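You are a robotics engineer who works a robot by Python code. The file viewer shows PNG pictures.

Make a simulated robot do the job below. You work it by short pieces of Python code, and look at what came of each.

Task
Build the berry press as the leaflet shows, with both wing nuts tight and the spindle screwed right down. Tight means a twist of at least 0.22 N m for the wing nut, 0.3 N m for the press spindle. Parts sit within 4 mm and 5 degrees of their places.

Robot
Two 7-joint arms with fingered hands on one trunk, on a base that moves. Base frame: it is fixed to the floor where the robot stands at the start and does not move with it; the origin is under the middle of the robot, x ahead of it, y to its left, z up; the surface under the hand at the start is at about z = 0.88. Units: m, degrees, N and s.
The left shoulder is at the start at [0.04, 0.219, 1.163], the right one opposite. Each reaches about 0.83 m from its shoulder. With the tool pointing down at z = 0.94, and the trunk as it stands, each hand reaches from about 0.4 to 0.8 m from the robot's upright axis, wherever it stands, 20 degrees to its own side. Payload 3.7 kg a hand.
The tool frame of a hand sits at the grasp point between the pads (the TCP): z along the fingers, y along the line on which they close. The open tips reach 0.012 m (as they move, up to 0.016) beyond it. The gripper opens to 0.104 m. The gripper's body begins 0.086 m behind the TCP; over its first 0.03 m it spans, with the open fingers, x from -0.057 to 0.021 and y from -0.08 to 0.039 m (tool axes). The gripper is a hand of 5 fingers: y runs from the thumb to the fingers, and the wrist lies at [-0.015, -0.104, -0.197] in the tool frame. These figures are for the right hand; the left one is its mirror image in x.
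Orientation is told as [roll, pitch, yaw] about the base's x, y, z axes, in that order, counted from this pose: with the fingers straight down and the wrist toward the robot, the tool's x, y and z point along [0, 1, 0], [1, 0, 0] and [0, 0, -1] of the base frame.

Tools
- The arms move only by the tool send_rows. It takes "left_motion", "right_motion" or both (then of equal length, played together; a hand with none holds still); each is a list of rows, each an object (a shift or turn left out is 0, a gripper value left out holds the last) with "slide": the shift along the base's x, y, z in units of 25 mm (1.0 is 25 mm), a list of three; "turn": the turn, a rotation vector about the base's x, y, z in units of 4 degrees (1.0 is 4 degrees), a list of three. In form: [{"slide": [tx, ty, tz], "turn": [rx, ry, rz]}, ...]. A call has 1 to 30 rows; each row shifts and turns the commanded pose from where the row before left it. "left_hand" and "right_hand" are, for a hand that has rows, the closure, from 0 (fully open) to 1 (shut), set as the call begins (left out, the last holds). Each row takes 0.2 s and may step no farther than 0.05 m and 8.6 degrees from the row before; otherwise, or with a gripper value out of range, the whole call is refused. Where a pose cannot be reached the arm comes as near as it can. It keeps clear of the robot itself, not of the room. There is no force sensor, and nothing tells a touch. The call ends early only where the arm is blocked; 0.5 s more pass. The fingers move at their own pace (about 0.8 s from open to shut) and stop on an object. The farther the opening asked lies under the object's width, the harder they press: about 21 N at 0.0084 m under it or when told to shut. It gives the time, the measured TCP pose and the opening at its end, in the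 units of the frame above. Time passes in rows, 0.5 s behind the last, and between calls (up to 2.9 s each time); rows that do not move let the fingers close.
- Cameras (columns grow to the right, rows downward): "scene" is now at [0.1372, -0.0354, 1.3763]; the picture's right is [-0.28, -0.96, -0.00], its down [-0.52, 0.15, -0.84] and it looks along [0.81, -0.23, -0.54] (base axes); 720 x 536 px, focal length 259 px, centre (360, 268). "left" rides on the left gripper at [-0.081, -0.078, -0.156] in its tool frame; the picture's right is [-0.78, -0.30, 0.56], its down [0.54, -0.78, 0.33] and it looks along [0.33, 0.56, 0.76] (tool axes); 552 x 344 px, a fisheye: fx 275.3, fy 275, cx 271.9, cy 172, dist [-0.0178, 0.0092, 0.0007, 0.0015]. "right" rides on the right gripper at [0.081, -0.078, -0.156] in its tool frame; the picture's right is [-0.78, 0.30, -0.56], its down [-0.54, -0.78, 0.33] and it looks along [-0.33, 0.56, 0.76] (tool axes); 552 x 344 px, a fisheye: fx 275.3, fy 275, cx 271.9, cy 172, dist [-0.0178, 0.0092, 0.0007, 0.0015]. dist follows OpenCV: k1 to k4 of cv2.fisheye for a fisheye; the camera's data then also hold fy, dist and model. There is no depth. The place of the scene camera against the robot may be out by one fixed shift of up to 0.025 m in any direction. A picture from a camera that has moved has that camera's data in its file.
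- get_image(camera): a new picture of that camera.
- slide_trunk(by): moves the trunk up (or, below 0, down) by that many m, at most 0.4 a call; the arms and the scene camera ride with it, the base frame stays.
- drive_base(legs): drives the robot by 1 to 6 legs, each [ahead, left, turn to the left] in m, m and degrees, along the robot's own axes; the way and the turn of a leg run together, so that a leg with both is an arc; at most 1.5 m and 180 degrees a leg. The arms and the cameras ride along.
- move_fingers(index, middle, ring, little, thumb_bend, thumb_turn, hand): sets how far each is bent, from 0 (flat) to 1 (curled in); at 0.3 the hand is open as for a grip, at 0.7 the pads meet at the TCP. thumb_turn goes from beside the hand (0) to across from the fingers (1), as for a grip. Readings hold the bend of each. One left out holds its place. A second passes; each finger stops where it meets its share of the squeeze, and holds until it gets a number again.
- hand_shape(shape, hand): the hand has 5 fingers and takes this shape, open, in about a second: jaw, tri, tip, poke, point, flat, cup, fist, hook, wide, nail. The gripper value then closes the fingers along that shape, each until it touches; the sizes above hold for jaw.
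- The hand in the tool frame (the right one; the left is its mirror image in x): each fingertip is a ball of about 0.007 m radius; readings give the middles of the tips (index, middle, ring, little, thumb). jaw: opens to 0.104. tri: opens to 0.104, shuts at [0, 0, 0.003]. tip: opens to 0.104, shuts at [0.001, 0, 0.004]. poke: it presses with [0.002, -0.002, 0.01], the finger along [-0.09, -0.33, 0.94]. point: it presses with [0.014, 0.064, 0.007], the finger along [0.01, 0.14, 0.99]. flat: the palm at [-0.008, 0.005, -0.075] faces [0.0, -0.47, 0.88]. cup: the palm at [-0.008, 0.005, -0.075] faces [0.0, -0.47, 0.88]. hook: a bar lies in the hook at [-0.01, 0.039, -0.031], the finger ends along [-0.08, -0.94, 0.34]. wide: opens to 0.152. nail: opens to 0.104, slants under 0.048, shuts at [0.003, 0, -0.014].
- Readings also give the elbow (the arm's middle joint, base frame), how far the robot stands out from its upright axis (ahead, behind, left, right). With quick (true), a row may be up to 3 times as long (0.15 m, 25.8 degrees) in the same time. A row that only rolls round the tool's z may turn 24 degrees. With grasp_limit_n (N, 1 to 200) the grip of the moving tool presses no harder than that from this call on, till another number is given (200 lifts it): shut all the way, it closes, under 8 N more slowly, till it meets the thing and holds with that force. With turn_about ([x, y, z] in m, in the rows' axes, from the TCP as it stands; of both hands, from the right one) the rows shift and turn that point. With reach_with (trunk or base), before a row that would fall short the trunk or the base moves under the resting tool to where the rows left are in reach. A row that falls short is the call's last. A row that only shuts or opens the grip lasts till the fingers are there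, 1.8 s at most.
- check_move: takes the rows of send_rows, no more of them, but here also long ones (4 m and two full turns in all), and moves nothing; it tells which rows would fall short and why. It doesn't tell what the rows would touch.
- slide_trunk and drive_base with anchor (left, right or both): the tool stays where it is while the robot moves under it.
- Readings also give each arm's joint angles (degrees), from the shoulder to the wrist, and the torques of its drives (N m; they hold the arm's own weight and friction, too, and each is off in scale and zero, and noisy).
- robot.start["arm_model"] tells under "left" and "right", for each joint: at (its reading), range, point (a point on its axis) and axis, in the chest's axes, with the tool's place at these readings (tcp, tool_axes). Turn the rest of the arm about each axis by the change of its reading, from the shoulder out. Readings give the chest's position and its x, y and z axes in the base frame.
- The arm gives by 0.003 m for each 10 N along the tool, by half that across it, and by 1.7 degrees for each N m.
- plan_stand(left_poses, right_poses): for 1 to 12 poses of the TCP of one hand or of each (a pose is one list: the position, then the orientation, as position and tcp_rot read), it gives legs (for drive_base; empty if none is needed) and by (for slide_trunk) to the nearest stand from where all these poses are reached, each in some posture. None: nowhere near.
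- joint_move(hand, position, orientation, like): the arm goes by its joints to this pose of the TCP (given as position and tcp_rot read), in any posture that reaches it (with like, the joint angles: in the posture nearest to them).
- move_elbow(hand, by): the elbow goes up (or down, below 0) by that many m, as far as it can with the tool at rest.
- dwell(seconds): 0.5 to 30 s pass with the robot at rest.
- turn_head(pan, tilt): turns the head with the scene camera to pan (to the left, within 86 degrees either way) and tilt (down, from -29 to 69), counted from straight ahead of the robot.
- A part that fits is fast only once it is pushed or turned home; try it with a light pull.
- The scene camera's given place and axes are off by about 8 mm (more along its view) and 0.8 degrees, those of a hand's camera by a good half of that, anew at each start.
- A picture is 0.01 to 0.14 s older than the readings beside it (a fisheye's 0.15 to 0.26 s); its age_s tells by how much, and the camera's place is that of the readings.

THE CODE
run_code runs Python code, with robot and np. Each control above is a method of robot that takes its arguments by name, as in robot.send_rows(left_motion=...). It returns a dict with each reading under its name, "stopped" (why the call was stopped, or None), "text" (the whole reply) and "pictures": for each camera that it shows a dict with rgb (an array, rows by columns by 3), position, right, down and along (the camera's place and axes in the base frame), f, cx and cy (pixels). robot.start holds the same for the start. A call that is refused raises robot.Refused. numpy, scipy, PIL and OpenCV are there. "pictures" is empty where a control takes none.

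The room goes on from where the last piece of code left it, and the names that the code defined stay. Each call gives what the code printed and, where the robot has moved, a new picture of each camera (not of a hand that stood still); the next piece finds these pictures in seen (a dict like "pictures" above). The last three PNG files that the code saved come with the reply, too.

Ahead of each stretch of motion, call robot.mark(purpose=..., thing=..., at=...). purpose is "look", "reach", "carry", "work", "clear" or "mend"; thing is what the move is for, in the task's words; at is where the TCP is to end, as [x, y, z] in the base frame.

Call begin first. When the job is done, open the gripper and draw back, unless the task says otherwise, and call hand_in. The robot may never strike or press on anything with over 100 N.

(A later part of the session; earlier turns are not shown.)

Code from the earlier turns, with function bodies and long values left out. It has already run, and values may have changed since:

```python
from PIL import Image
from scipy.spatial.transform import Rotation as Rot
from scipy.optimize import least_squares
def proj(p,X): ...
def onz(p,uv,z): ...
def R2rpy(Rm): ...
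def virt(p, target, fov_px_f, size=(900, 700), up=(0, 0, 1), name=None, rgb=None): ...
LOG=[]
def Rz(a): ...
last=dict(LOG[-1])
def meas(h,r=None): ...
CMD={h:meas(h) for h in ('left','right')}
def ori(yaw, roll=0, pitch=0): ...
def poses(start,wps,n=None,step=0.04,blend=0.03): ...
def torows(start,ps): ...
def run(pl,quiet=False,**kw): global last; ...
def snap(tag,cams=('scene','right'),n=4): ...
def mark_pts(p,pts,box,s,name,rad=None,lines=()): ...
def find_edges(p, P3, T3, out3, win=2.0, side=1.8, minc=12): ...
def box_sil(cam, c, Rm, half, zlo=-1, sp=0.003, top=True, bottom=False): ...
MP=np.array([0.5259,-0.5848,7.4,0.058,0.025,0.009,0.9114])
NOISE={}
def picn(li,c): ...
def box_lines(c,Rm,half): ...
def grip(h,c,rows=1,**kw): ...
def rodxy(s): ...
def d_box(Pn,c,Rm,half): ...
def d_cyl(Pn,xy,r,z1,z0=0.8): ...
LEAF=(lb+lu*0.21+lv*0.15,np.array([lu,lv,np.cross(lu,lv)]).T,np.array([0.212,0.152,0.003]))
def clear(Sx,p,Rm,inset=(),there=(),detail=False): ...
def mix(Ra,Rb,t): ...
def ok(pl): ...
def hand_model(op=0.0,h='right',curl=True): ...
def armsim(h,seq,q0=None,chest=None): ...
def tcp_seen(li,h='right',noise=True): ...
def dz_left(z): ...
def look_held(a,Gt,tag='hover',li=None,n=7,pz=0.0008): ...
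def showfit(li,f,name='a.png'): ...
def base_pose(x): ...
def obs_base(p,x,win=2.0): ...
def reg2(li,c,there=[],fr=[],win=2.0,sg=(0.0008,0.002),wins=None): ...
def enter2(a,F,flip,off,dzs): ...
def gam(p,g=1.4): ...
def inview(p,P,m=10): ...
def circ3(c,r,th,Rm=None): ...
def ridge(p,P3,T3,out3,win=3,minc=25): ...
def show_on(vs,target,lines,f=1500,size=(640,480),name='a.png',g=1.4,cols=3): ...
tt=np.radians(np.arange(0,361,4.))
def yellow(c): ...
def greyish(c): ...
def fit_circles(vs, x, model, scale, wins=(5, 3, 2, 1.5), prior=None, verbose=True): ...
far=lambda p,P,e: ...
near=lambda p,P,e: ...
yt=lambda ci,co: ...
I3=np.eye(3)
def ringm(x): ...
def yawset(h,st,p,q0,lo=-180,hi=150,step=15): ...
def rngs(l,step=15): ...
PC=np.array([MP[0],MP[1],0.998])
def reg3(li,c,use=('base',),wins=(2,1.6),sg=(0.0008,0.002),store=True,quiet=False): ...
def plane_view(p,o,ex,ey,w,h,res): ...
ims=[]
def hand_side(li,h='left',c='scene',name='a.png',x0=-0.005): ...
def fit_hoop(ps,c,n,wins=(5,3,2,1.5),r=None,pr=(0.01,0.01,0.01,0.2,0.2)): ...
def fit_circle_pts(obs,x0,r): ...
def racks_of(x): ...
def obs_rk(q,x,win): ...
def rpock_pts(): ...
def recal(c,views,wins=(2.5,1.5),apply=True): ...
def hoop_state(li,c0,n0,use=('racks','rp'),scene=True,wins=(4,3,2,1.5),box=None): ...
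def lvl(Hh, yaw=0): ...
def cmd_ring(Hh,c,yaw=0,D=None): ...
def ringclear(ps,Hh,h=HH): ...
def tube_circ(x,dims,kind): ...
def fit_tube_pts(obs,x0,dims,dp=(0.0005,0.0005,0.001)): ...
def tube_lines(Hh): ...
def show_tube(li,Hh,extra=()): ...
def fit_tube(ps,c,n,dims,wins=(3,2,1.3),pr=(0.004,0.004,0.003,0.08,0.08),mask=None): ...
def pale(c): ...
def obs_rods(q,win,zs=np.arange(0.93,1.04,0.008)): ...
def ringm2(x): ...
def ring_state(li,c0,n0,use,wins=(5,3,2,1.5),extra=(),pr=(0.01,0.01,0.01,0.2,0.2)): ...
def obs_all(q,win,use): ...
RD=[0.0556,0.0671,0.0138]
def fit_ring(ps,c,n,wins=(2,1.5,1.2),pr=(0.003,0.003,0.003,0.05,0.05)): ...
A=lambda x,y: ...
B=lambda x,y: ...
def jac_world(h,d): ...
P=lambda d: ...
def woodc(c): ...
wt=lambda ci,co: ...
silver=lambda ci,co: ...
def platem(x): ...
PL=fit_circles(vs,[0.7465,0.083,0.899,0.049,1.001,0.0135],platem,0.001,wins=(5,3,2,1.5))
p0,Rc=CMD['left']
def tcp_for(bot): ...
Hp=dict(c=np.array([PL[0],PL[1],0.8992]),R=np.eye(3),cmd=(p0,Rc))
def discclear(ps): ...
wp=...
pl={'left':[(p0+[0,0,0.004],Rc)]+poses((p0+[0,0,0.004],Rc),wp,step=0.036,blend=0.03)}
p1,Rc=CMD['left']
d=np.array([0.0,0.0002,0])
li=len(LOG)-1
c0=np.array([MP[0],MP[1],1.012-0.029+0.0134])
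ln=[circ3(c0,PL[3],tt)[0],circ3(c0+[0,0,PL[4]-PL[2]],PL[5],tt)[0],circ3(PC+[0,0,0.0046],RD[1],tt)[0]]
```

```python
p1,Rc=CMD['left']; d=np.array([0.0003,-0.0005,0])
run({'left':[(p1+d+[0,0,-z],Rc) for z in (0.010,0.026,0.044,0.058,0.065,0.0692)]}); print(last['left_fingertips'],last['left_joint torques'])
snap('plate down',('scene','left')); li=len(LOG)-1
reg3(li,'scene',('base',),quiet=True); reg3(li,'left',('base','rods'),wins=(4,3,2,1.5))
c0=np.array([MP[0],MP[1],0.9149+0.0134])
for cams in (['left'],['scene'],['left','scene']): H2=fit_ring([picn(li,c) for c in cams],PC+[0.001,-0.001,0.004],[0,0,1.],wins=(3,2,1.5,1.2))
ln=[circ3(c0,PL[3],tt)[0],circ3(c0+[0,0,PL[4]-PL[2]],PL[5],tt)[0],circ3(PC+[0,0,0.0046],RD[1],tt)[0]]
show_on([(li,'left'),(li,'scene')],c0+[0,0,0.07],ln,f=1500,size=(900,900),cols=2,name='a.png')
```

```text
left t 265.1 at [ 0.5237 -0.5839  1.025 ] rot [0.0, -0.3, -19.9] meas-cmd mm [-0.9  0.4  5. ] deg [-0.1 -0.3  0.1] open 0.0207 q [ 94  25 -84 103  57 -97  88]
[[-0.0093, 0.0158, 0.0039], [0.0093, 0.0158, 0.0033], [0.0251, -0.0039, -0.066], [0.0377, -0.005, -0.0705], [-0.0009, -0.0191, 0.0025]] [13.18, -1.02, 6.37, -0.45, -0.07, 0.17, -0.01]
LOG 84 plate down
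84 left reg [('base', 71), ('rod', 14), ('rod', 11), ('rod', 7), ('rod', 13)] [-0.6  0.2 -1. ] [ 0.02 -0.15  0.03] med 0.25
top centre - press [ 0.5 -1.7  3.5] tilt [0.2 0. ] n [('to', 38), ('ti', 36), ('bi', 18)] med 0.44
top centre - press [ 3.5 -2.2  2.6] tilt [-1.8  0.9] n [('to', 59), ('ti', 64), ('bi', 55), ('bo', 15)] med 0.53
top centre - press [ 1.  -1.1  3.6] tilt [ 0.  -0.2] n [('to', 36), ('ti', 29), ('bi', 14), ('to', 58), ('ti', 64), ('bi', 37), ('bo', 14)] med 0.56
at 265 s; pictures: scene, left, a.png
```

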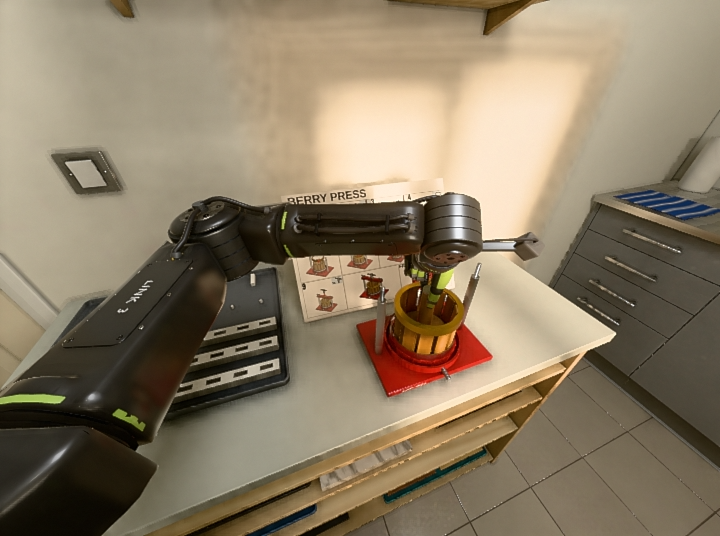

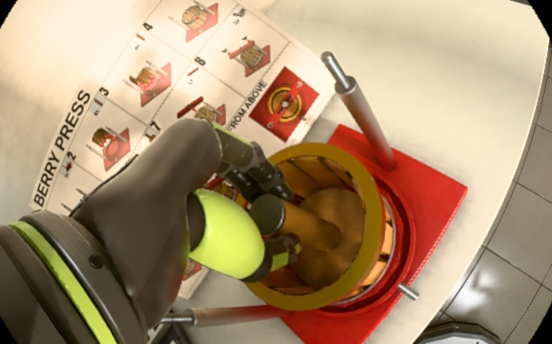

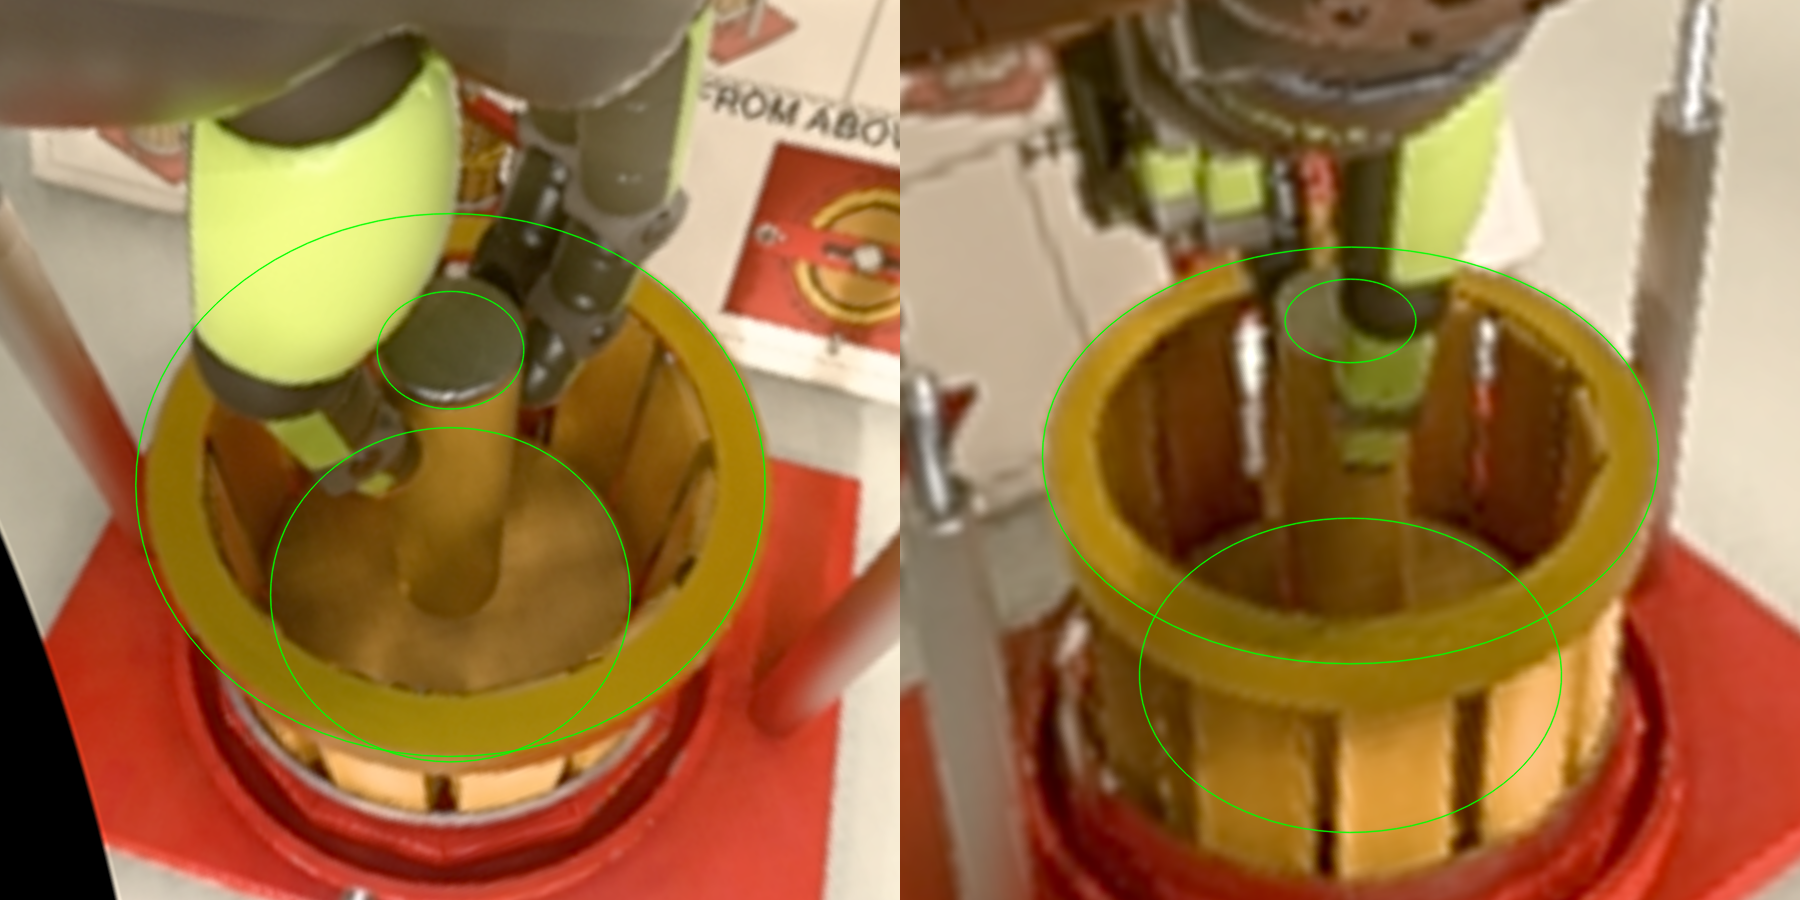

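```python
redc=lambda c:(c[...,1]/(c[...,0]+1e-6)<0.45)&(c[...,0]>40)
def beam_pose(x): return np.array([x[0],x[1],(x[5]+0.885)/2]),Rz(x[2]),np.array([x[3],x[4],(x[5]-0.885)/2])
def obs_beam(p,c,Rm,h,win,bottom=False,test=None,sp=0.008):
    U,T,O=box_sil(p['position'],c,Rm,h,sp=sp,bottom=bottom); k=np.abs(T[:,2])<0.5; U,T,O=U[k],T[k],O[k]; P=c+(U*h)@Rm.T; k=(P-p['position'])@p['along']>0.02; U,T,O,P=U[k],T[k],O[k],P[k]
    if not len(U): return U,np.zeros((0,2)),np.zeros((0,2))
    tg,nn,ci,co,o=find_edges(p,P,T@Rm.T,O@Rm.T,win,minc=12,side=1.8); o&=(redc(ci)&greyish(co)) if test is None else test(ci,co); return U[o],tg[o],nn[o]
vs=[(57,'right'),(29,'right'),(53,'right'),(50,'right'),(14,'right'),(11,'right'),(37,'right'),(74,'left'),(75,'left'),(81,'left'),(0,'left'),(1,'left'),(62,'scene'),(81,'scene'),(58,'scene')]
reg3(81,'left',('racks','rp'),quiet=True)
BM=np.array([0.709,-0.04,5.0,0.118,0.017,0.900])
for win in (6,4,2.5,1.5):
    E=[(picn(*k),)+obs_beam(picn(*k),*beam_pose(BM),win if k[1]!='scene' else min(win,2.5)) for k in vs]; E=[e for e in E if len(e[1])]
    def rs(x):
        c,Rm,h=beam_pose(x); rr=np.concatenate([np.sum((proj(p,c+(U*h)@Rm.T)-tg)*nn,1) for p,U,tg,nn in E]); return np.sign(rr)*np.sqrt(np.log1p((rr/max(0.5,win/3))**2))
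    s=least_squares(rs,BM,x_scale=[.001,.001,.3,.001,.001,.001]); BM=s.x
print(np.round(BM,4),len(s.fun),np.median(np.abs(s.fun)))
ax=Rz(BM[2])[:,0]; anyy=lambda p,P,e:np.ones(len(P),bool); hole_t=lambda ci,co:redc(ci)&(co.sum(1)<0.75*ci.sum(1))
def holem(x): return [((x[0],x[1],BM[5]),x[4],I3,-1,anyy,hole_t),((x[2],x[3],BM[5]),x[4],I3,-1,anyy,hole_t)]
hv=[k for k in vs if k[1]!='scene']
HL=fit_circles(hv,np.r_[BM[:2]-0.1*ax[:2],BM[:2]+0.1*ax[:2],0.0045],holem,0.001,wins=(3,2,1.5)); print('hole spacing',np.linalg.norm(HL[:2]-HL[2:4]),'mid',(HL[:2]+HL[2:4])/2,np.degrees(np.arctan2(*(HL[2:4]-HL[:2])[::-1])))
def colm(x): return [((x[0],x[1],x[2]),x[3],I3,1,far,lambda ci,co:yellow(ci)&~yellow(co)),((x[0],x[1],x[2]),x[4],I3,-1,near,lambda ci,co:yellow(ci)&(co.sum(1)<0.8*ci.sum(1)))]
CL=fit_circles(hv,[BM[0],BM[1],0.906,0.016,0.008],colm,0.001,wins=(3,2,1.5))
ln=box_lines(*beam_pose(BM))+[circ3(m[0],m[1],tt)[0] for m in holem(HL)+colm(CL)]
show_on([(81,'left'),(75,'left')],(BM[0],BM[1],0.9),ln,f=1250,size=(950,900),name='a.png',cols=2)
# studs
ims=[]
for k,s_ in (((80,'left'),1),((80,'left'),-1),((84,'left'),-1),((60,'right'),1),((56,'right'),1),((52,'right'),1)):
    p=picn(*k); T=np.r_[rodxy(s_)[:2],1.058]; d=np.linalg.norm(T-p['position']); q=virt(gam(p,1.1),T,12000*d,(600,620))
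    ims.append(mark_pts(q,[],(0,0,600,620),1,None,lines=[circ3(np.r_[rodxy(s_)[:2],z],r,tt)[0] for z,r in ((1.045,0.008),(1.077,0.004))]))
Image.fromarray(np.vstack([np.hstack(ims[:3]),np.hstack(ims[3:])])).save('b.png')
```

```text
[ 0.6617 -0.0437  5.1925  0.163   0.0182  0.9015] 682 0.3063617522481809
Traceback (most recent call last):
  File "code153", line 19, in <module>
    HL=fit_circles(hv,np.r_[BM[:2]-0.1*ax[:2],BM[:2]+0.1*ax[:2],0.0045],holem,0.001,wins=(3,2,1.5)); print('hole spacing',np.linalg.norm(HL[:2]-HL[2:4]),'mid',(HL[:2]+HL[2:4])/2,np.degrees(np.arctan2(*(HL[2:4]-HL[:2])[::-1])))
  File "code105", line 19, in fit_circles
    s=least_squares(rs,x,x_scale=scale); x=s.x
  File "code105", line 17, in rs
    M=model(x); rr=np.concatenate([np.sum((proj(p,circ3(M[j][0],M[j][1],t,M[j][2])[0])-tg)*nn,1) for p,j,t,tg,nn in E]); rr=np.sign(rr)*np.sqrt(np.log1p((rr/max(0.5,win/3))**2))
                   ~~~~~~~~~~~~~~^^^^^^^^^^^^^^^^^^^^^^^^^^^^^^^^^^^^^^^^^^^^^^^^^^^^^^^^^^^^^^^^^^^^^^^^^^^^^^^^^^^^^^
ValueError: need at least one array to concatenate
at 265 s; pictures: none, as the robot has not moved
```

```python
p=picn(81,'left'); print([np.round(onz(p,uv,0.9015),4) for uv in ((354,119),(523,216.5),(434,157.5))])
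h1,h2=onz(p,(523,216.5),0.9015),onz(p,(354,119),0.9015); h1=np.ravel(h1);h2=np.ravel(h2)
def holem(x): return [((x[0],x[1],x[5]),x[4],I3,-1,anyy,hole_t),((x[2],x[3],x[5]),x[4],I3,-1,anyy,hole_t)]
HL=fit_circles(hv,np.r_[h1[:2],h2[:2],0.0045,0.9015],holem,0.001,wins=(3,2,1.5)); print('hole spacing',np.linalg.norm(HL[:2]-HL[2:4]),'mid',(HL[:2]+HL[2:4])/2,np.degrees(np.arctan2(*(HL[2:4]-HL[:2])[::-1])))
BM=np.r_[(HL[:2]+HL[2:4])/2,5.19,0.118,0.018,0.9015]
for win in (3,2,1.5):
    E=[(picn(*k),)+obs_beam(picn(*k),*beam_pose(BM),win if k[1]!='scene' else min(win,2.5),bottom=True,sp=0.005) for k in vs]; E=[e for e in E if len(e[1])]
    def rs(x):
        c,Rm,h=beam_pose(x); rr=np.concatenate([np.sum((proj(p,c+(U*h)@Rm.T)-tg)*nn,1) for p,U,tg,nn in E]); return np.r_[np.sign(rr)*np.sqrt(np.log1p((rr/max(0.5,win/3))**2)),(x[:2]-(HL[:2]+HL[2:4])/2)/0.0003]
    s=least_squares(rs,BM,x_scale=[.001,.001,.3,.001,.001,.001]); BM=s.x
print(np.round(BM,4),len(s.fun),np.median(np.abs(s.fun)))
def colm(x): return [((x[0],x[1],x[2]),x[3],I3,1,far,lambda ci,co:yellow(ci)&~yellow(co)),((x[0],x[1],x[2]),x[4],I3,-1,near,lambda ci,co:yellow(ci)&(co.sum(1)<0.8*ci.sum(1)))]
CL=fit_circles(hv,[BM[0],BM[1],0.907,0.016,0.008],colm,0.001,wins=(3,2,1.5))
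ln=box_lines(*beam_pose(BM))+[circ3(m[0],m[1],tt)[0] for m in holem(HL)+colm(CL)]
show_on([(81,'left'),(75,'left')],(BM[0],BM[1],0.9),ln,f=1250,size=(950,900),name='a.png',cols=2)
ims=[]
for k,s_ in (((80,'left'),1),((80,'left'),-1),((84,'left'),-1),((60,'right'),1),((56,'right'),1),((52,'right'),1)):
    p=picn(*k); T=np.r_[rodxy(s_)[:2],1.058]; d=np.linalg.norm(T-p['position']); q=virt(gam(p,1.1),T,12000*d,(600,620))
    ims.append(mark_pts(q,[],(0,0,600,620),1,None,lines=[circ3(np.r_[rodxy(s_)[:2],z],r,tt)[0] for z,r in ((1.045,0.008),(1.077,0.004))]))
Image.fromarray(np.vstack([np.hstack(ims[:3]),np.hstack(ims[3:])])).save('b.png')
```

```text
[array([ 0.8057, -0.0309,  0.9015]), array([ 0.6071, -0.049 ,  0.9015]), array([ 0.7084, -0.0426,  0.9015])]
[ 0.6071 -0.0487  0.8059 -0.0306  0.0045  0.9013] n [810, 990] med 0.32 sd [0.     0.     0.0001 0.     0.     0.0001]
hole spacing 0.1996620014988561 mid [ 0.7065 -0.0396] 5.209914547682541
[ 0.7064 -0.0396  5.243   0.1182  0.0182  0.9015] 2151 0.3095431525076268
[ 0.7065 -0.0396  0.9091  0.0163  0.0088] n [453, 497] med 0.38 sd [0.0001 0.     0.0001 0.0001 0.0001]
at 265 s; pictures: a.png, b.png
```

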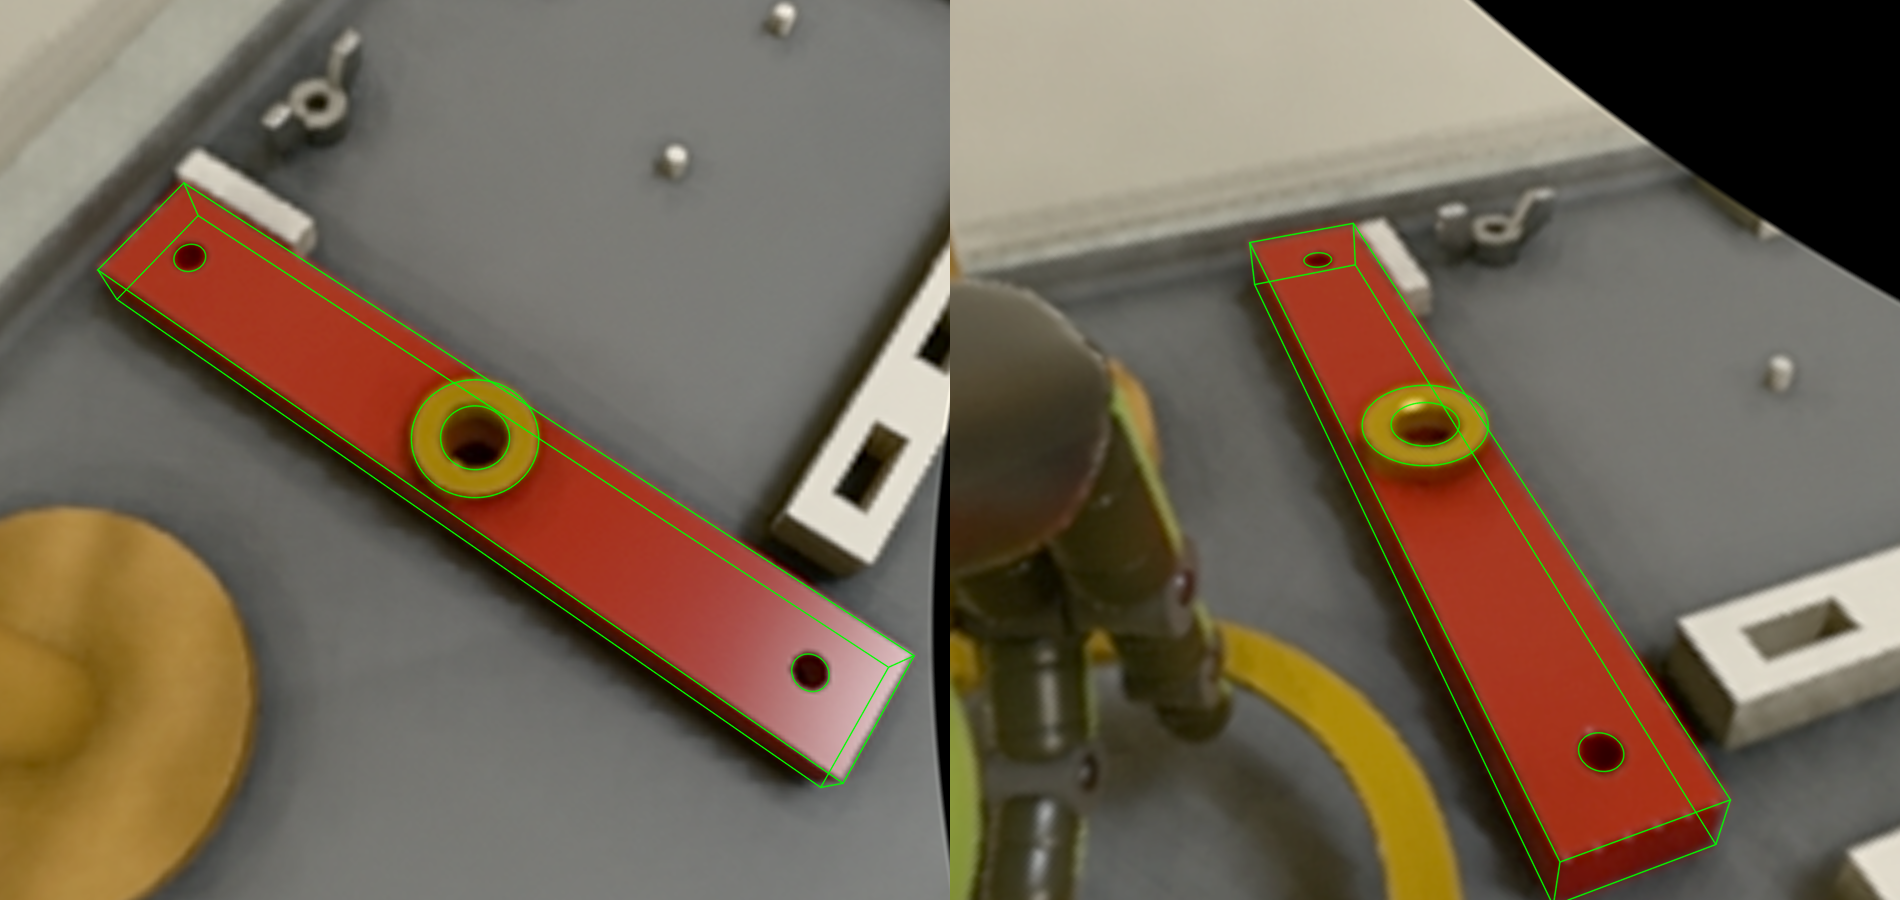

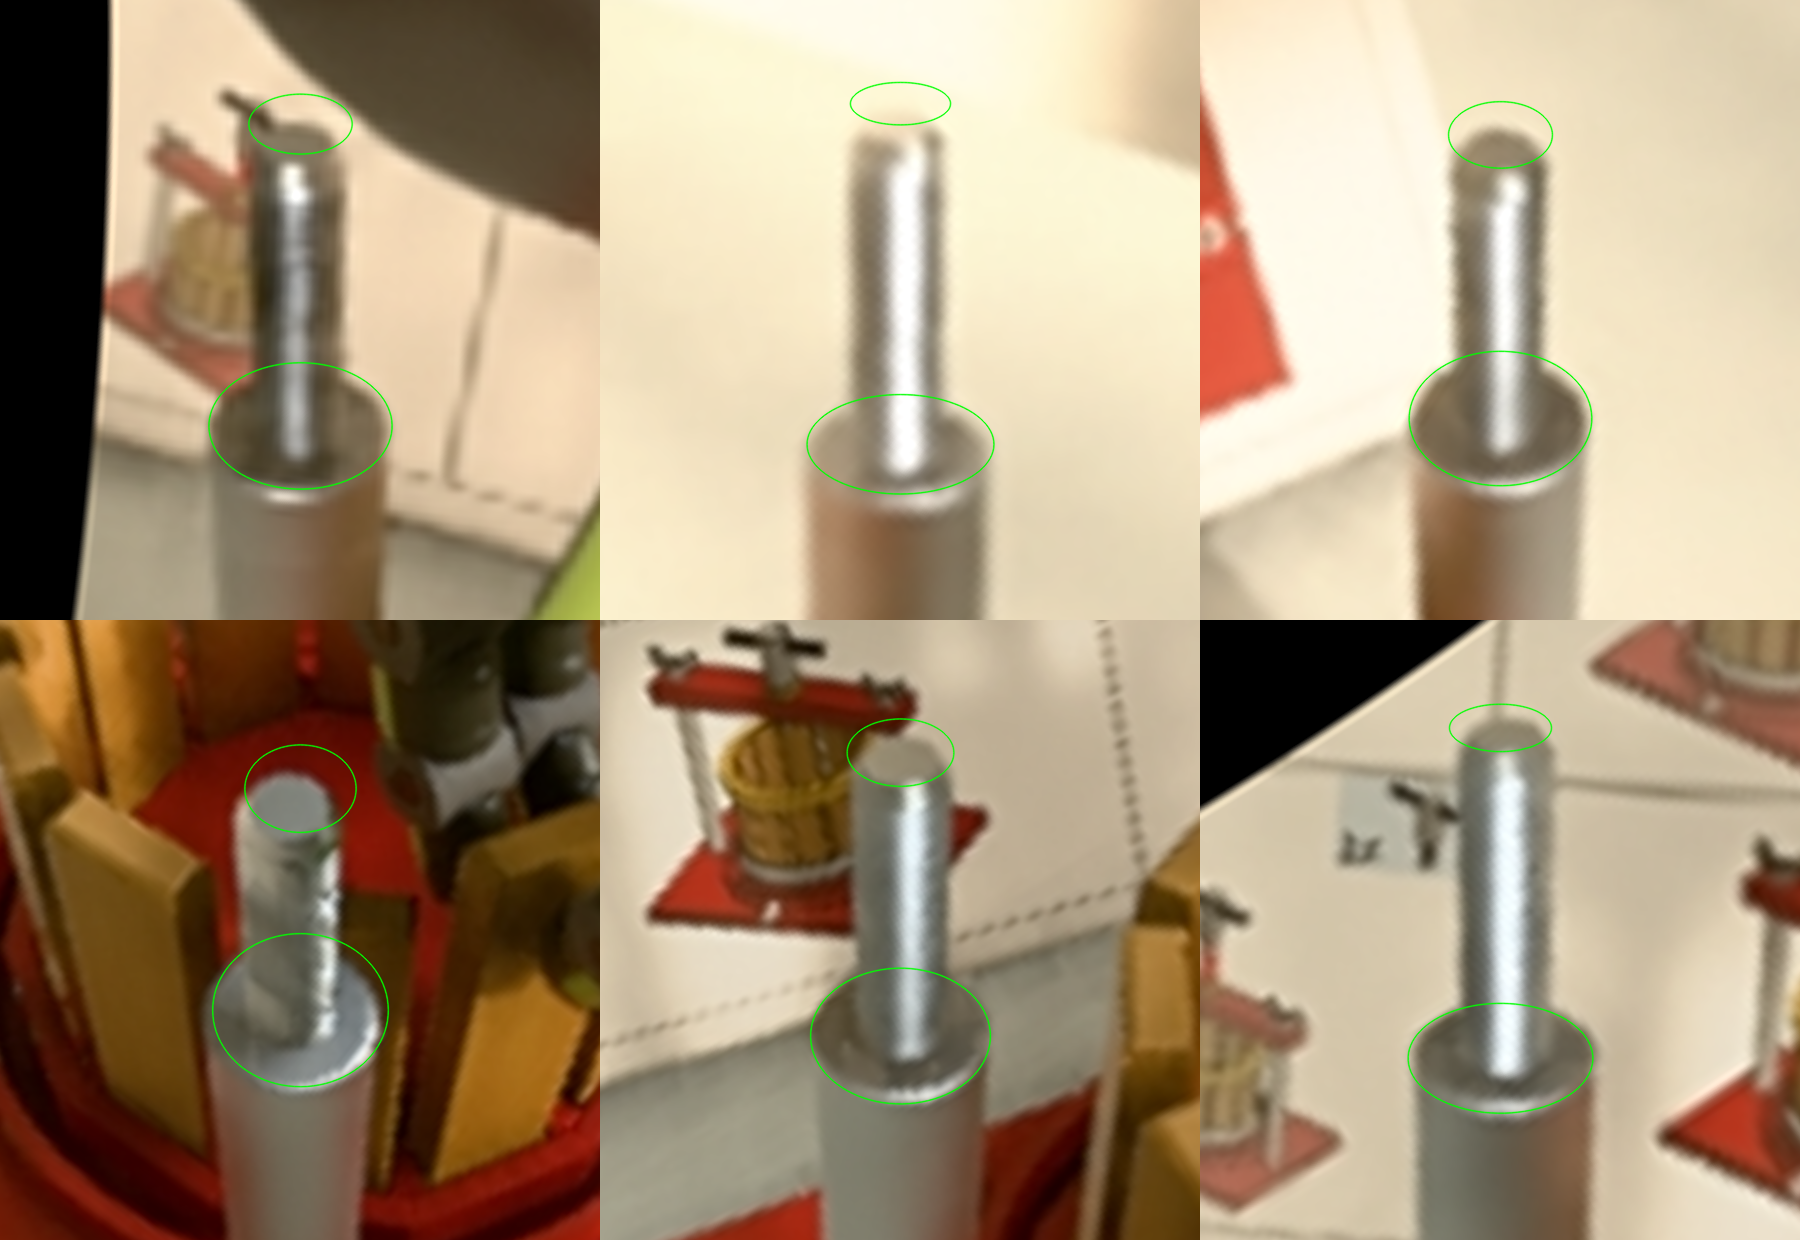

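```python
def obs_cyl(q,xy,r,zs,win,minc=25):
    c=np.r_[xy[:2],0]; d=c-q['position']; d[2]=0; D=np.linalg.norm(d); d/=D; n=np.array([-d[1],d[0],0]); a=r/D; out=[]
    if a>0.5: return out
    for sg in (1,-1):
        e=n*sg*np.sqrt(1-a*a)-d*a; P=c+r*e+np.outer(zs,[0,0,1]); k=(P-q['position'])@q['along']>0.02
        if not k.any(): continue
        P=P[k]; tg,nn,ci,co,o=find_edges(q,P,np.tile([0,0,1.],(len(P),1)),np.tile(e,(len(P),1)),win,minc=minc,side=1.8); o&=pale(co)&(co.mean(1)>1.15*ci.mean(1))
        if o.sum()>=3: out.append((e,P[o][:,2],tg[o],nn[o]))
    return out if len(out)==2 else []
STUD={}
views=[k for k in NOISE if k[1]!='scene' and k[0]>=5 and k[0] not in (72,73,65,66,67,68,69)]
for s_ in (1,-1):
    x=np.r_[rodxy(s_)[:2],0.0039,0.008]
    for win in (3,2,1.5):
        E=[]
        for k in views:
            q=picn(*k)
            if np.linalg.norm(q['position']-np.r_[x[:2],1.05])>0.3: continue
            for j,zs in ((2,np.arange(1.053,1.072,0.002)),(3,np.arange(1.015,1.04,0.003))):
                E+=[(k,q,j)+o for o in obs_cyl(q,x,x[j],zs,win)]
        def rs(x):
            rr=np.concatenate([np.sum((proj(q,np.r_[x[:2],0]+x[j]*e+np.outer(z,[0,0,1]))-tg)*nn,1)*np.linalg.norm(q['position']-np.r_[x[:2],1.05])/275*1000 for k,q,j,e,z,tg,nn in E]); return np.sign(rr)*np.sqrt(np.log1p((rr/0.7)**2))
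        s=least_squares(rs,x,x_scale=0.001); x=s.x
    print(s_,np.round(x,4),'vs',np.round(rodxy(s_)[:2],4),len(set(e[0] for e in E)),len(s.fun),np.round(np.median(np.abs(s.fun)),2),sorted(set(e[0] for e in E))); STUD[s_]=x[:2]
print(np.linalg.norm(STUD[1]-STUD[-1]),(STUD[1]+STUD[-1])/2,np.degrees(np.arctan2(*(STUD[1]-STUD[-1])[::-1])))
```

```text
1 [ 0.5105 -0.4856  0.0038  0.0078] vs [ 0.51   -0.4855] 35 789 0.29 [(5, 'right'), (6, 'right'), (10, 'right'), (12, 'right'), (13, 'right'), (28, 'right'), (30, 'right'), (31, 'right'), (32, 'right'), (33, 'right'), (34, 'right'), (35, 'right'), (36, 'right'), (42, 'right'), (43, 'right'), (44, 'right'), (46, 'right'), (47, 'right'), (48, 'right'), (49, 'right'), (51, 'right'), (52, 'right'), (54, 'right'), (55, 'right'), (56, 'right'), (70, 'left'), (71, 'left'), (76, 'left'), (77, 'left'), (78, 'left'), (79, 'left'), (80, 'left'), (82, 'left'), (83, 'left'), (84, 'left')]
-1 [ 0.5368 -0.6839  0.0038  0.0078] vs [ 0.5362 -0.6838] 19 548 0.28 [(15, 'right'), (38, 'right'), (39, 'right'), (40, 'right'), (42, 'right'), (43, 'right'), (44, 'right'), (59, 'right'), (60, 'right'), (70, 'left'), (71, 'left'), (76, 'left'), (77, 'left'), (78, 'left'), (79, 'left'), (80, 'left'), (82, 'left'), (83, 'left'), (84, 'left')]
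0.20003155645555692 [ 0.5237 -0.5848] 97.57846630346998
at 265 s; pictures: none, as the robot has not moved
```

```python
SC=np.r_[(STUD[1]+STUD[-1])/2,0]; SAZ=97.58; STZ=1.0755; SHZ=1.0445
BC=np.array([0.7064,-0.0396,0.9013]); BAZ=5.22; BH=np.array([0.1182,0.018,0.008])
p0,Rc=CMD['left']
Rg=ori(BAZ-90); g=np.r_[BC[:2],0.8952]-Rg@np.array([-0.0003,-0.001,0.0035])+[0.0009,0.0004,-0.0008]
up=[(p0+[0,0,0.004],Rc),(p0+[0,0,0.0045],Rc),(p0+[0,0,0.012],Rc),(p0+[0,0,0.035],Rc)]
rest=poses(up[-1],[(p0+[0.003,0.0,0.095],Rc),((0.56,-0.42,1.12),mix(Rc,Rg,0.2)),((0.64,-0.16,1.04),mix(Rc,Rg,0.8)),(g+[0,0,0.07],Rg),(g+[0,0,0.035],Rg),(g,Rg)],step=0.044,blend=0.03)
pl={'left':up+rest}; Sx=hand_model(0.025,'left',True); print(len(pl['left']),min(clear(Sx,p,Rm) for p,Rm in pl['left']))
sim=armsim('left',pl['left'])
for q,el,wr,e in sim[::4]+sim[-1:]: print(np.round(q),np.round(el,3),np.round(wr,3),round(e,4))
Rb=ori(SAZ-90)
carry=poses((g,Rg),[(g+[0,0,0.06],Rg),((0.66,-0.12,1.06),mix(Rg,Rb,0.6)),((0.55,-0.30,1.12),Rb),((SC[0]-0.005,SC[1]+0.05,1.12),Rb),((SC[0],SC[1],1.115),Rb),((SC[0],SC[1],1.095),Rb),((SC[0],SC[1],1.057),Rb)],step=0.04)
for q,el,wr,e in armsim('left',carry,q0=sim[-1][0])[::3]: print(np.round(q),np.round(el,3),np.round(wr,3),round(e,4))
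seq=pl['left'][3::2]+[pl['left'][-1]]+carry[1::2]+carry[-1:]; print(len(seq))
r=robot.check_move(left_motion=torows(CMD['left'],seq[:30])); print(r['text'][:600])
```

```text
23 0.03139408251992814
[ 93.  24. -84. 102.  57. -96.  88.] [ 0.522 -0.257  1.187] [ 0.432 -0.534  1.221] 0.0
[ 98.  24. -81. 100.  62. -99.  85.] [ 0.519 -0.26   1.21 ] [ 0.432 -0.534  1.266] 0.0
[101.  46. -73. 114.  71. -97.  68.] [ 0.522 -0.136  1.216] [ 0.466 -0.406  1.316] 0.0
[ 91.  82. -68. 118.  88. -76.  22.] [0.438 0.037 1.176] [ 0.539 -0.217  1.282] 0.0
[ 85.  97. -74.  94. 116. -73. -43.] [0.374 0.086 1.174] [ 0.63  -0.045  1.23 ] 0.0
[ 77.  86. -84.  54. 130. -82. -88.] [0.421 0.052 1.16 ] [0.713 0.065 1.133] 0.0
[ 73.  85. -87.  52. 135. -77. -93.] [0.426 0.048 1.153] [0.713 0.065 1.095] 0.0
[ 74.  85. -86.  53. 133. -78. -91.] [0.424 0.05  1.156] [0.713 0.065 1.108] 0.0
[ 82.  93. -81.  68. 124. -76. -69.] [0.393 0.075 1.169] [0.685 0.049 1.174] 0.0
[ 83. 101. -76.  89. 112. -66. -35.] [0.354 0.097 1.177] [0.632 0.008 1.212] 0.0
[ 82. 104. -68. 104.  94. -66.   2.] [0.34  0.104 1.182] [ 0.584 -0.044  1.25 ] 0.0
[ 82.  95. -58. 124.  76. -86.  48.] [0.383 0.081 1.178] [ 0.514 -0.16   1.283] 0.0
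[ 100.   67.  -68.  129.   74. -115.   90.] [ 0.484 -0.025  1.2  ] [ 0.449 -0.293  1.315] 0.0089
[ 112.   45.  -85.  118.   78. -115.  107.] [ 0.513 -0.138  1.257] [ 0.429 -0.412  1.317] 0.0001
[ 110.   23.  -87.   99.   75. -114.  110.] [ 0.505 -0.255  1.271] [ 0.415 -0.53   1.317] 0.0
[ 105.   15.  -91.   91.   70. -108.  111.] [ 0.498 -0.302  1.246] [ 0.418 -0.584  1.264] 0.0
25
every row is in reach
left fingertips at the last pose, as now bent (base frame): [[0.54, -0.592, 1.053], [0.537, -0.574, 1.054], [0.515, -0.561, 1.123], [0.513, -0.55, 1.127], [0.504, -0.588, 1.054]]
at 265 s; pictures: scene
```

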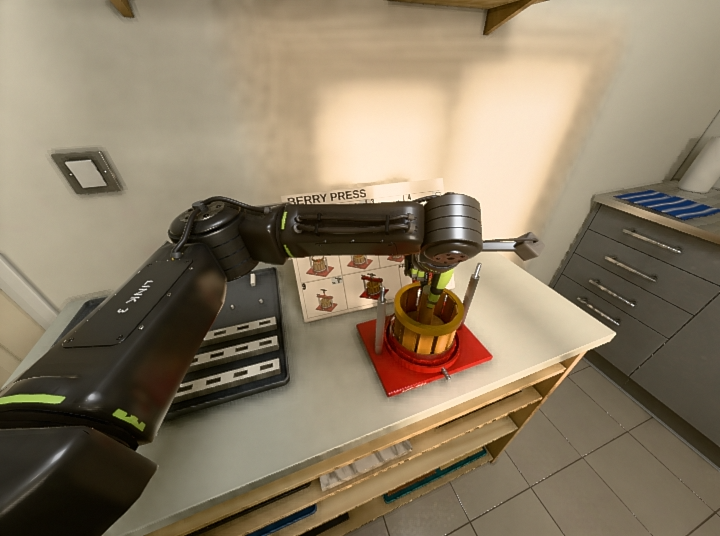

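```python
robot.mark(purpose='reach',thing='beam',at=[float(v) for v in g])
run(pl,left_hand=0.42); print(last['left_fingertips'],last['left_joint torques'])
snap('around beam',('scene','left')); li=len(LOG)-1
_oa3=obs_all
def obs_all(q,win,use):
    out=_oa3(q,win,use)
    if 'beam' in use:
        c=BC-[0,0,BH[2]]; Rm=Rz(BAZ); U,tg,nn=obs_beam(q,c,Rm,BH,win,bottom=False)
        if len(U): out.append(('beam',c+(U*BH)@Rm.T,tg,nn))
    return out
reg3(li,'scene',('base',),quiet=True); reg3(li,'left',('racks','rp','beam'),wins=(3,2,1.5))
pp,Rt=tcp_seen(li,'left'); print('seen-cmd',np.round((pp-CMD['left'][0])*1000,1),'beam top centre in tool',np.round(Rt.T@(BC-pp)*1000,1),np.round(Rt.T@Rz(BAZ)[:,0],3))
H2=fit_ring([picn(li,'scene')],PC+[0.001,-0.001,0.004],[0,0,1.],wins=(2,1.5,1.2),pr=(0.003,0.003,0.0002,0.05,0.05))
mark_pts(gam(picn(li,'left')),[pp+Rt@np.array(t) for t in last['left_fingertips']],(150,60,480,335),3.5,'a.png',rad=0.007,lines=box_lines(BC-[0,0,BH[2]],Rz(BAZ),BH))
STEM=1.039; ln=[circ3(np.r_[PC[:2],STEM],PL[5],tt)[0],circ3(PC+[0,0,0.004],RD[1],tt)[0]]
show_on([(li,'scene')],PC,ln,f=1500,size=(900,900),cols=1,name='b.png')
```

```text
left t 270.2 at [ 0.707  -0.035   0.8992] rot [-0.1, 0.0, -84.8] meas-cmd mm [-0.7  5.2  1.3] deg [-0.   0.1 -0. ] open 0.0632 q [ 70  85 -82  52 134 -78 -92]
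[[-0.0092, 0.0365, 0.0041], [0.0087, 0.0376, 0.0043], [0.0254, -0.0072, -0.0558], [0.0353, -0.0091, -0.0614], [0.0001, -0.0449, 0.0035]] [7.81, 5.51, 6.76, 1.4, 1.38, 0.09, 0.11]
LOG 85 around beam
85 left reg [('racks', 5), ('racks', 16), ('racks', 31), ('rp', 59)] [-0.9 -0.9 -0.5] [ 0.1  -0.05 -0.05] med 0.32
seen-cmd [-1.1  4.8  3. ] beam top centre in tool [-0.6  4.2 -0.4] [ 1.    -0.    -0.003]
top centre - press [ 1.3 -0.9  4. ] tilt [-0.  -0.2] n [('to', 71), ('ti', 60), ('bi', 35), ('bo', 25)] med 0.49
at 270 s; pictures: scene, left, a.png, b.png
```

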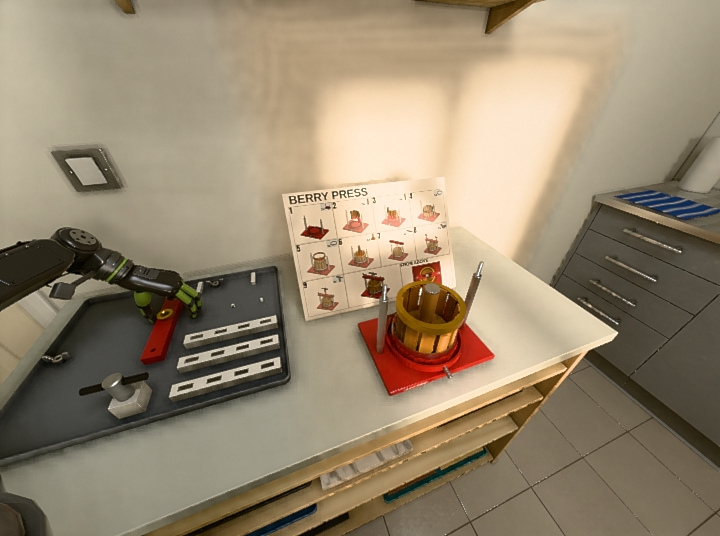

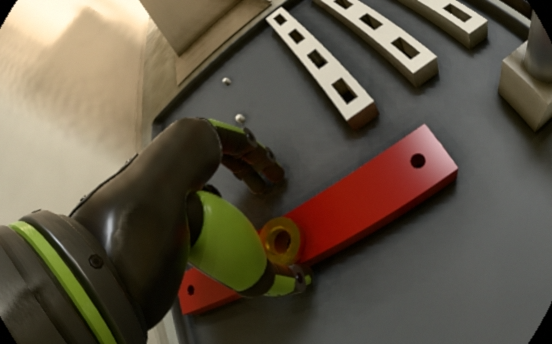

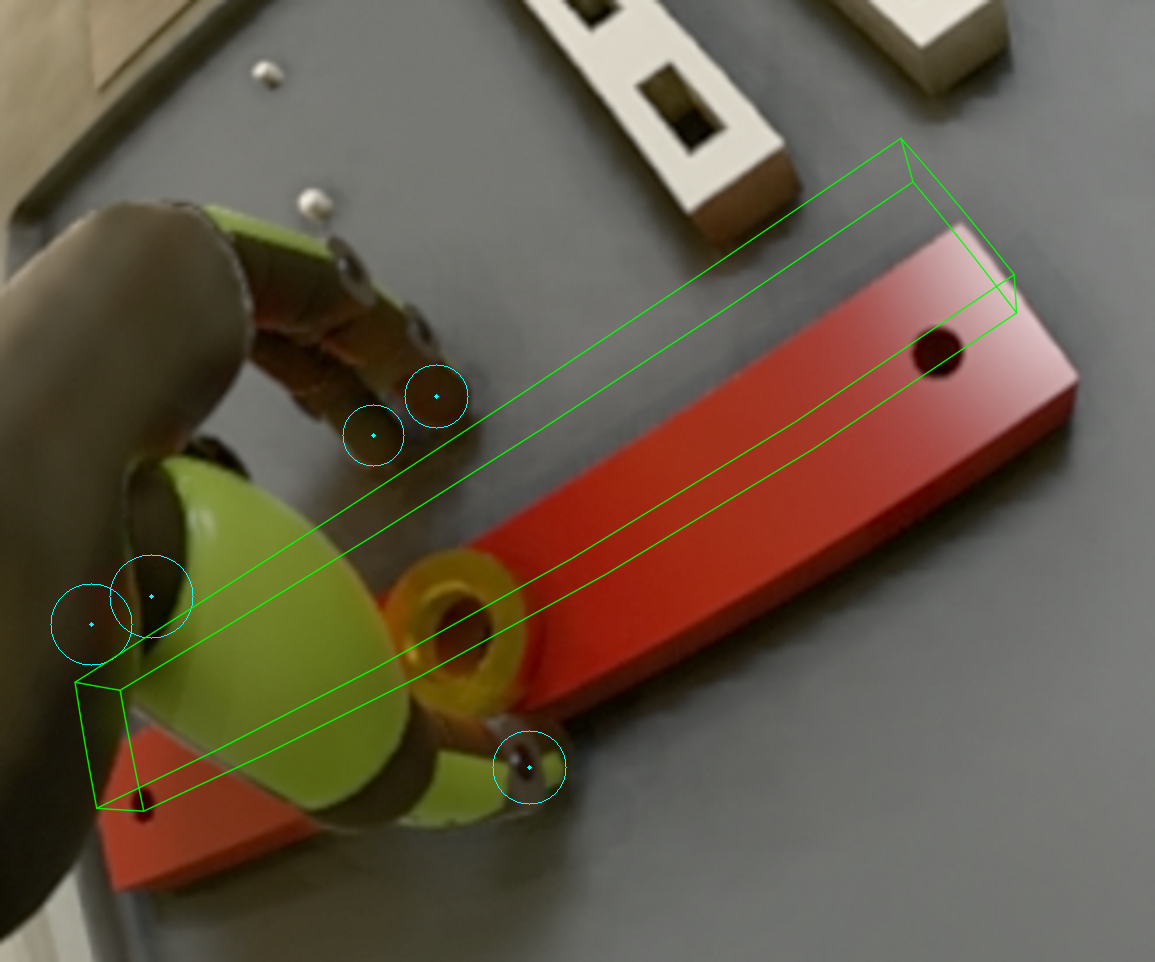

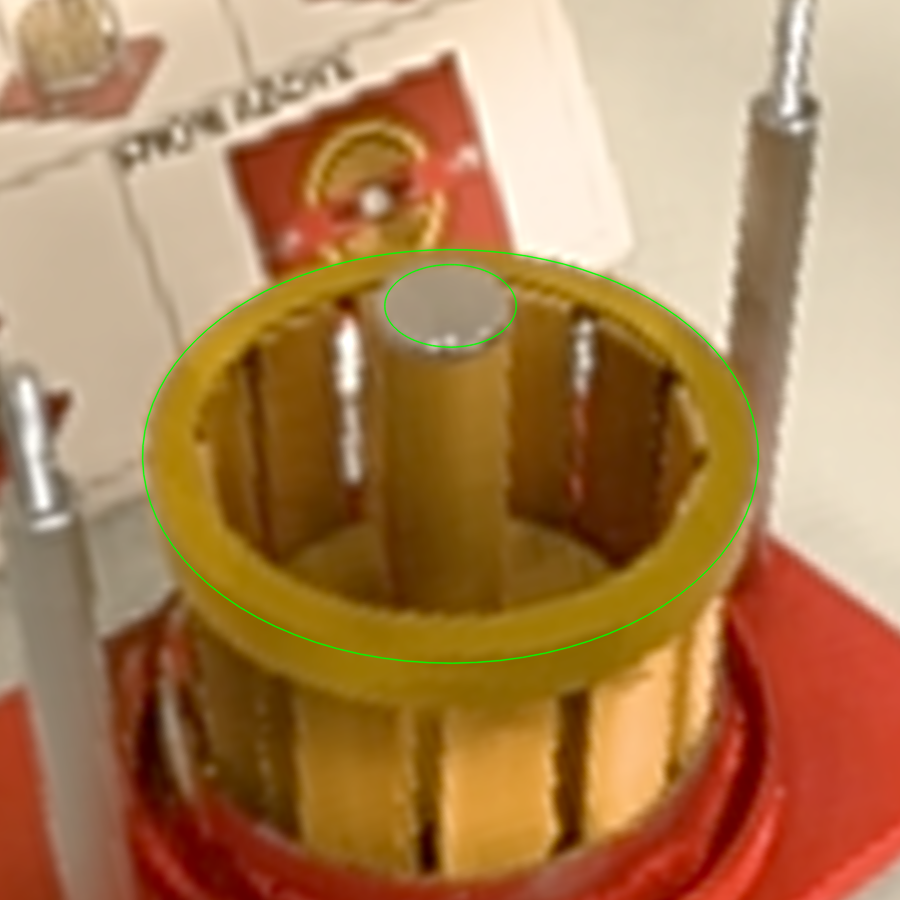

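```python
for p,Rm in pl['left'][-9:]: print(np.round(p,4),np.round(R2rpy(Rm),1))
print(last['chest position'],LOG[84]['chest position'],last['left_elbow'])
p=picn(li,'left'); h1,h2=[np.ravel(onz(p,uv,0.9013)) for uv in ((418,160.5),(190.5,289.5))]; print(h1,h2,np.linalg.norm(h1-h2))
def fit_beam(ps,c,Rm,wins=(4,2.5,1.5),pr=(0.01,0.01,0.01,0.1,0.1,0.1),test=None,holes=True,verbose=True):
    # c: centre of the top face
    x=np.zeros(6); th=np.radians(np.arange(0,360,15.))
    def pose(x): return c+x[:3],Rot.from_rotvec(x[3:]).as_matrix()@Rm
    tst=test or (lambda ci,co:redc(ci)&~redc(co))
    for win in wins:
        cc,R2=pose(x); E=[]
        for p in ps:
            w=win if p.get('model') else min(win,2.0)
            U,tg,nn=obs_beam(p,cc-R2[:,2]*BH[2],R2,BH,w,bottom=True,test=tst,sp=0.006)
            if len(U): E.append((p,U*BH-[0,0,BH[2]],tg,nn,1.0))
            if holes and p.get('model'):
                for o,r,sg,sel,t in (((0.09985,0,0),0.0045,-1,anyy,hole_t),((-0.09985,0,0),0.0045,-1,anyy,hole_t),((0,0,0.0078),0.0163,1,far,lambda ci,co:yellow(ci)&~yellow(co))):
                    L,tl,el=circ3(o,r,th); P=cc+L@R2.T; k=sel(p,P,el@R2.T)&((P-p['position'])@p['along']>0.02)
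                    if not k.any(): continue
                    tg,nn,ci,co,oo=find_edges(p,P[k],(tl@R2.T)[k],(el@R2.T)[k]*sg,min(w,3),minc=10,side=1.6); oo&=t(ci,co)
                    if oo.any(): E.append((p,L[k][oo],tg[oo],nn[oo],1.0))
        def rs(x):
            cc,R2=pose(x); rr=np.concatenate([np.sum((proj(p,cc+L@R2.T)-tg)*nn,1)*w_ for p,L,tg,nn,w_ in E]); return np.r_[np.sign(rr)*np.sqrt(np.log1p((rr/max(0.5,win/3))**2)),x/np.array(pr)]
        s=least_squares(rs,x,x_scale=[.001]*3+[.01]*3); x=s.x
    cc,R2=pose(x); a=R2[:,0]
    if verbose: print('beam top centre',np.round(cc,4),'azimuth',round(float(np.degrees(np.arctan2(a[1],a[0]))),2),'slope',round(float(np.degrees(np.arcsin(a[2]))),2),'roll',round(float(np.degrees(np.arcsin(R2[2,1]))),2),'n',[len(e[1]) for e in E],'med',round(float(np.median(np.abs(s.fun))),2))
    return dict(c=cc,R=R2)
def beam_lines(Bm): return box_lines(Bm['c']-Bm['R'][:,2]*BH[2],Bm['R'],BH)+[circ3(Bm['c']+Bm['R']@np.array(o),r,tt,Bm['R'])[0] for o,r in (((0.09985,0,0),0.0045),((-0.09985,0,0),0.0045),((0,0,0.0078),0.0163))]
Bm=fit_beam([p,picn(li,'scene')],(h1+h2)/2,Rz(np.degrees(np.arctan2(*(h2-h1)[1::-1]))))
print('in tool',np.round(Rt.T@(Bm['c']-pp)*1000,1))
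a=mark_pts(gam(p),[pp+Rt@np.array(t) for t in last['left_fingertips']],(150,90,480,335),3.5,None,rad=0.007,lines=beam_lines(Bm))
b=mark_pts(gam(picn(li,'scene')),[],(110,265,280,380),a.shape[0]/115,None,lines=beam_lines(Bm))
Image.fromarray(a).save('a.png'); Image.fromarray(b).save('b.png')
J=jac_world('left',LOG[li]); print(np.round(J,2))
```

```text
[ 0.6195 -0.2266  1.0605] [  0.    0.  -61.9]
[ 0.6318 -0.1865  1.0482] [  0.    0.  -67.9]
[ 0.6467 -0.1489  1.0328] [  0.    0.  -72.9]
[ 0.6655 -0.1149  1.0129] [  0.    0.  -76.7]
[ 0.6845 -0.0812  0.9926] [  0.    0.  -80.3]
[ 0.702  -0.0503  0.9704] [  0.    0.  -83.7]
[ 0.7077 -0.0402  0.9353] [  0.    0.  -84.8]
[ 0.7077 -0.0402  0.9088] [  0.    0.  -84.8]
[ 0.7077 -0.0402  0.8979] [  0.    0.  -84.8]
[0.059, -0.3457, 1.1615] [0.0582, -0.3499, 1.1663] [0.4226, 0.0491, 1.1503]
[ 0.606  -0.0265  0.9013] [ 0.8037 -0.0081  0.9013] 0.1986091150376524
beam top centre [ 0.7025 -0.017   0.9028] azimuth 5.4 slope 0.06 roll 0.94 n [63, 24, 2, 120] med 0.3
in tool [ -2.4 -18.7  -2. ]
[[ 0.22 -0.09  0.2  -0.11  0.02  0.22 -0.03]
 [-0.14  0.54 -0.15 -0.32 -0.19  0.02 -0.02]
 [ 0.33  0.14  0.29 -0.01  0.1  -0.02  0.01]
 [-0.55  0.28 -0.62 -0.19 -0.98  0.12 -0.05]
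 [-0.83 -0.19 -0.79  0.11 -0.   -0.79  0.6 ]
 [ 0.    0.94  0.03 -0.98  0.19  0.6   0.8 ]]
at 270 s; pictures: a.png, b.png
```

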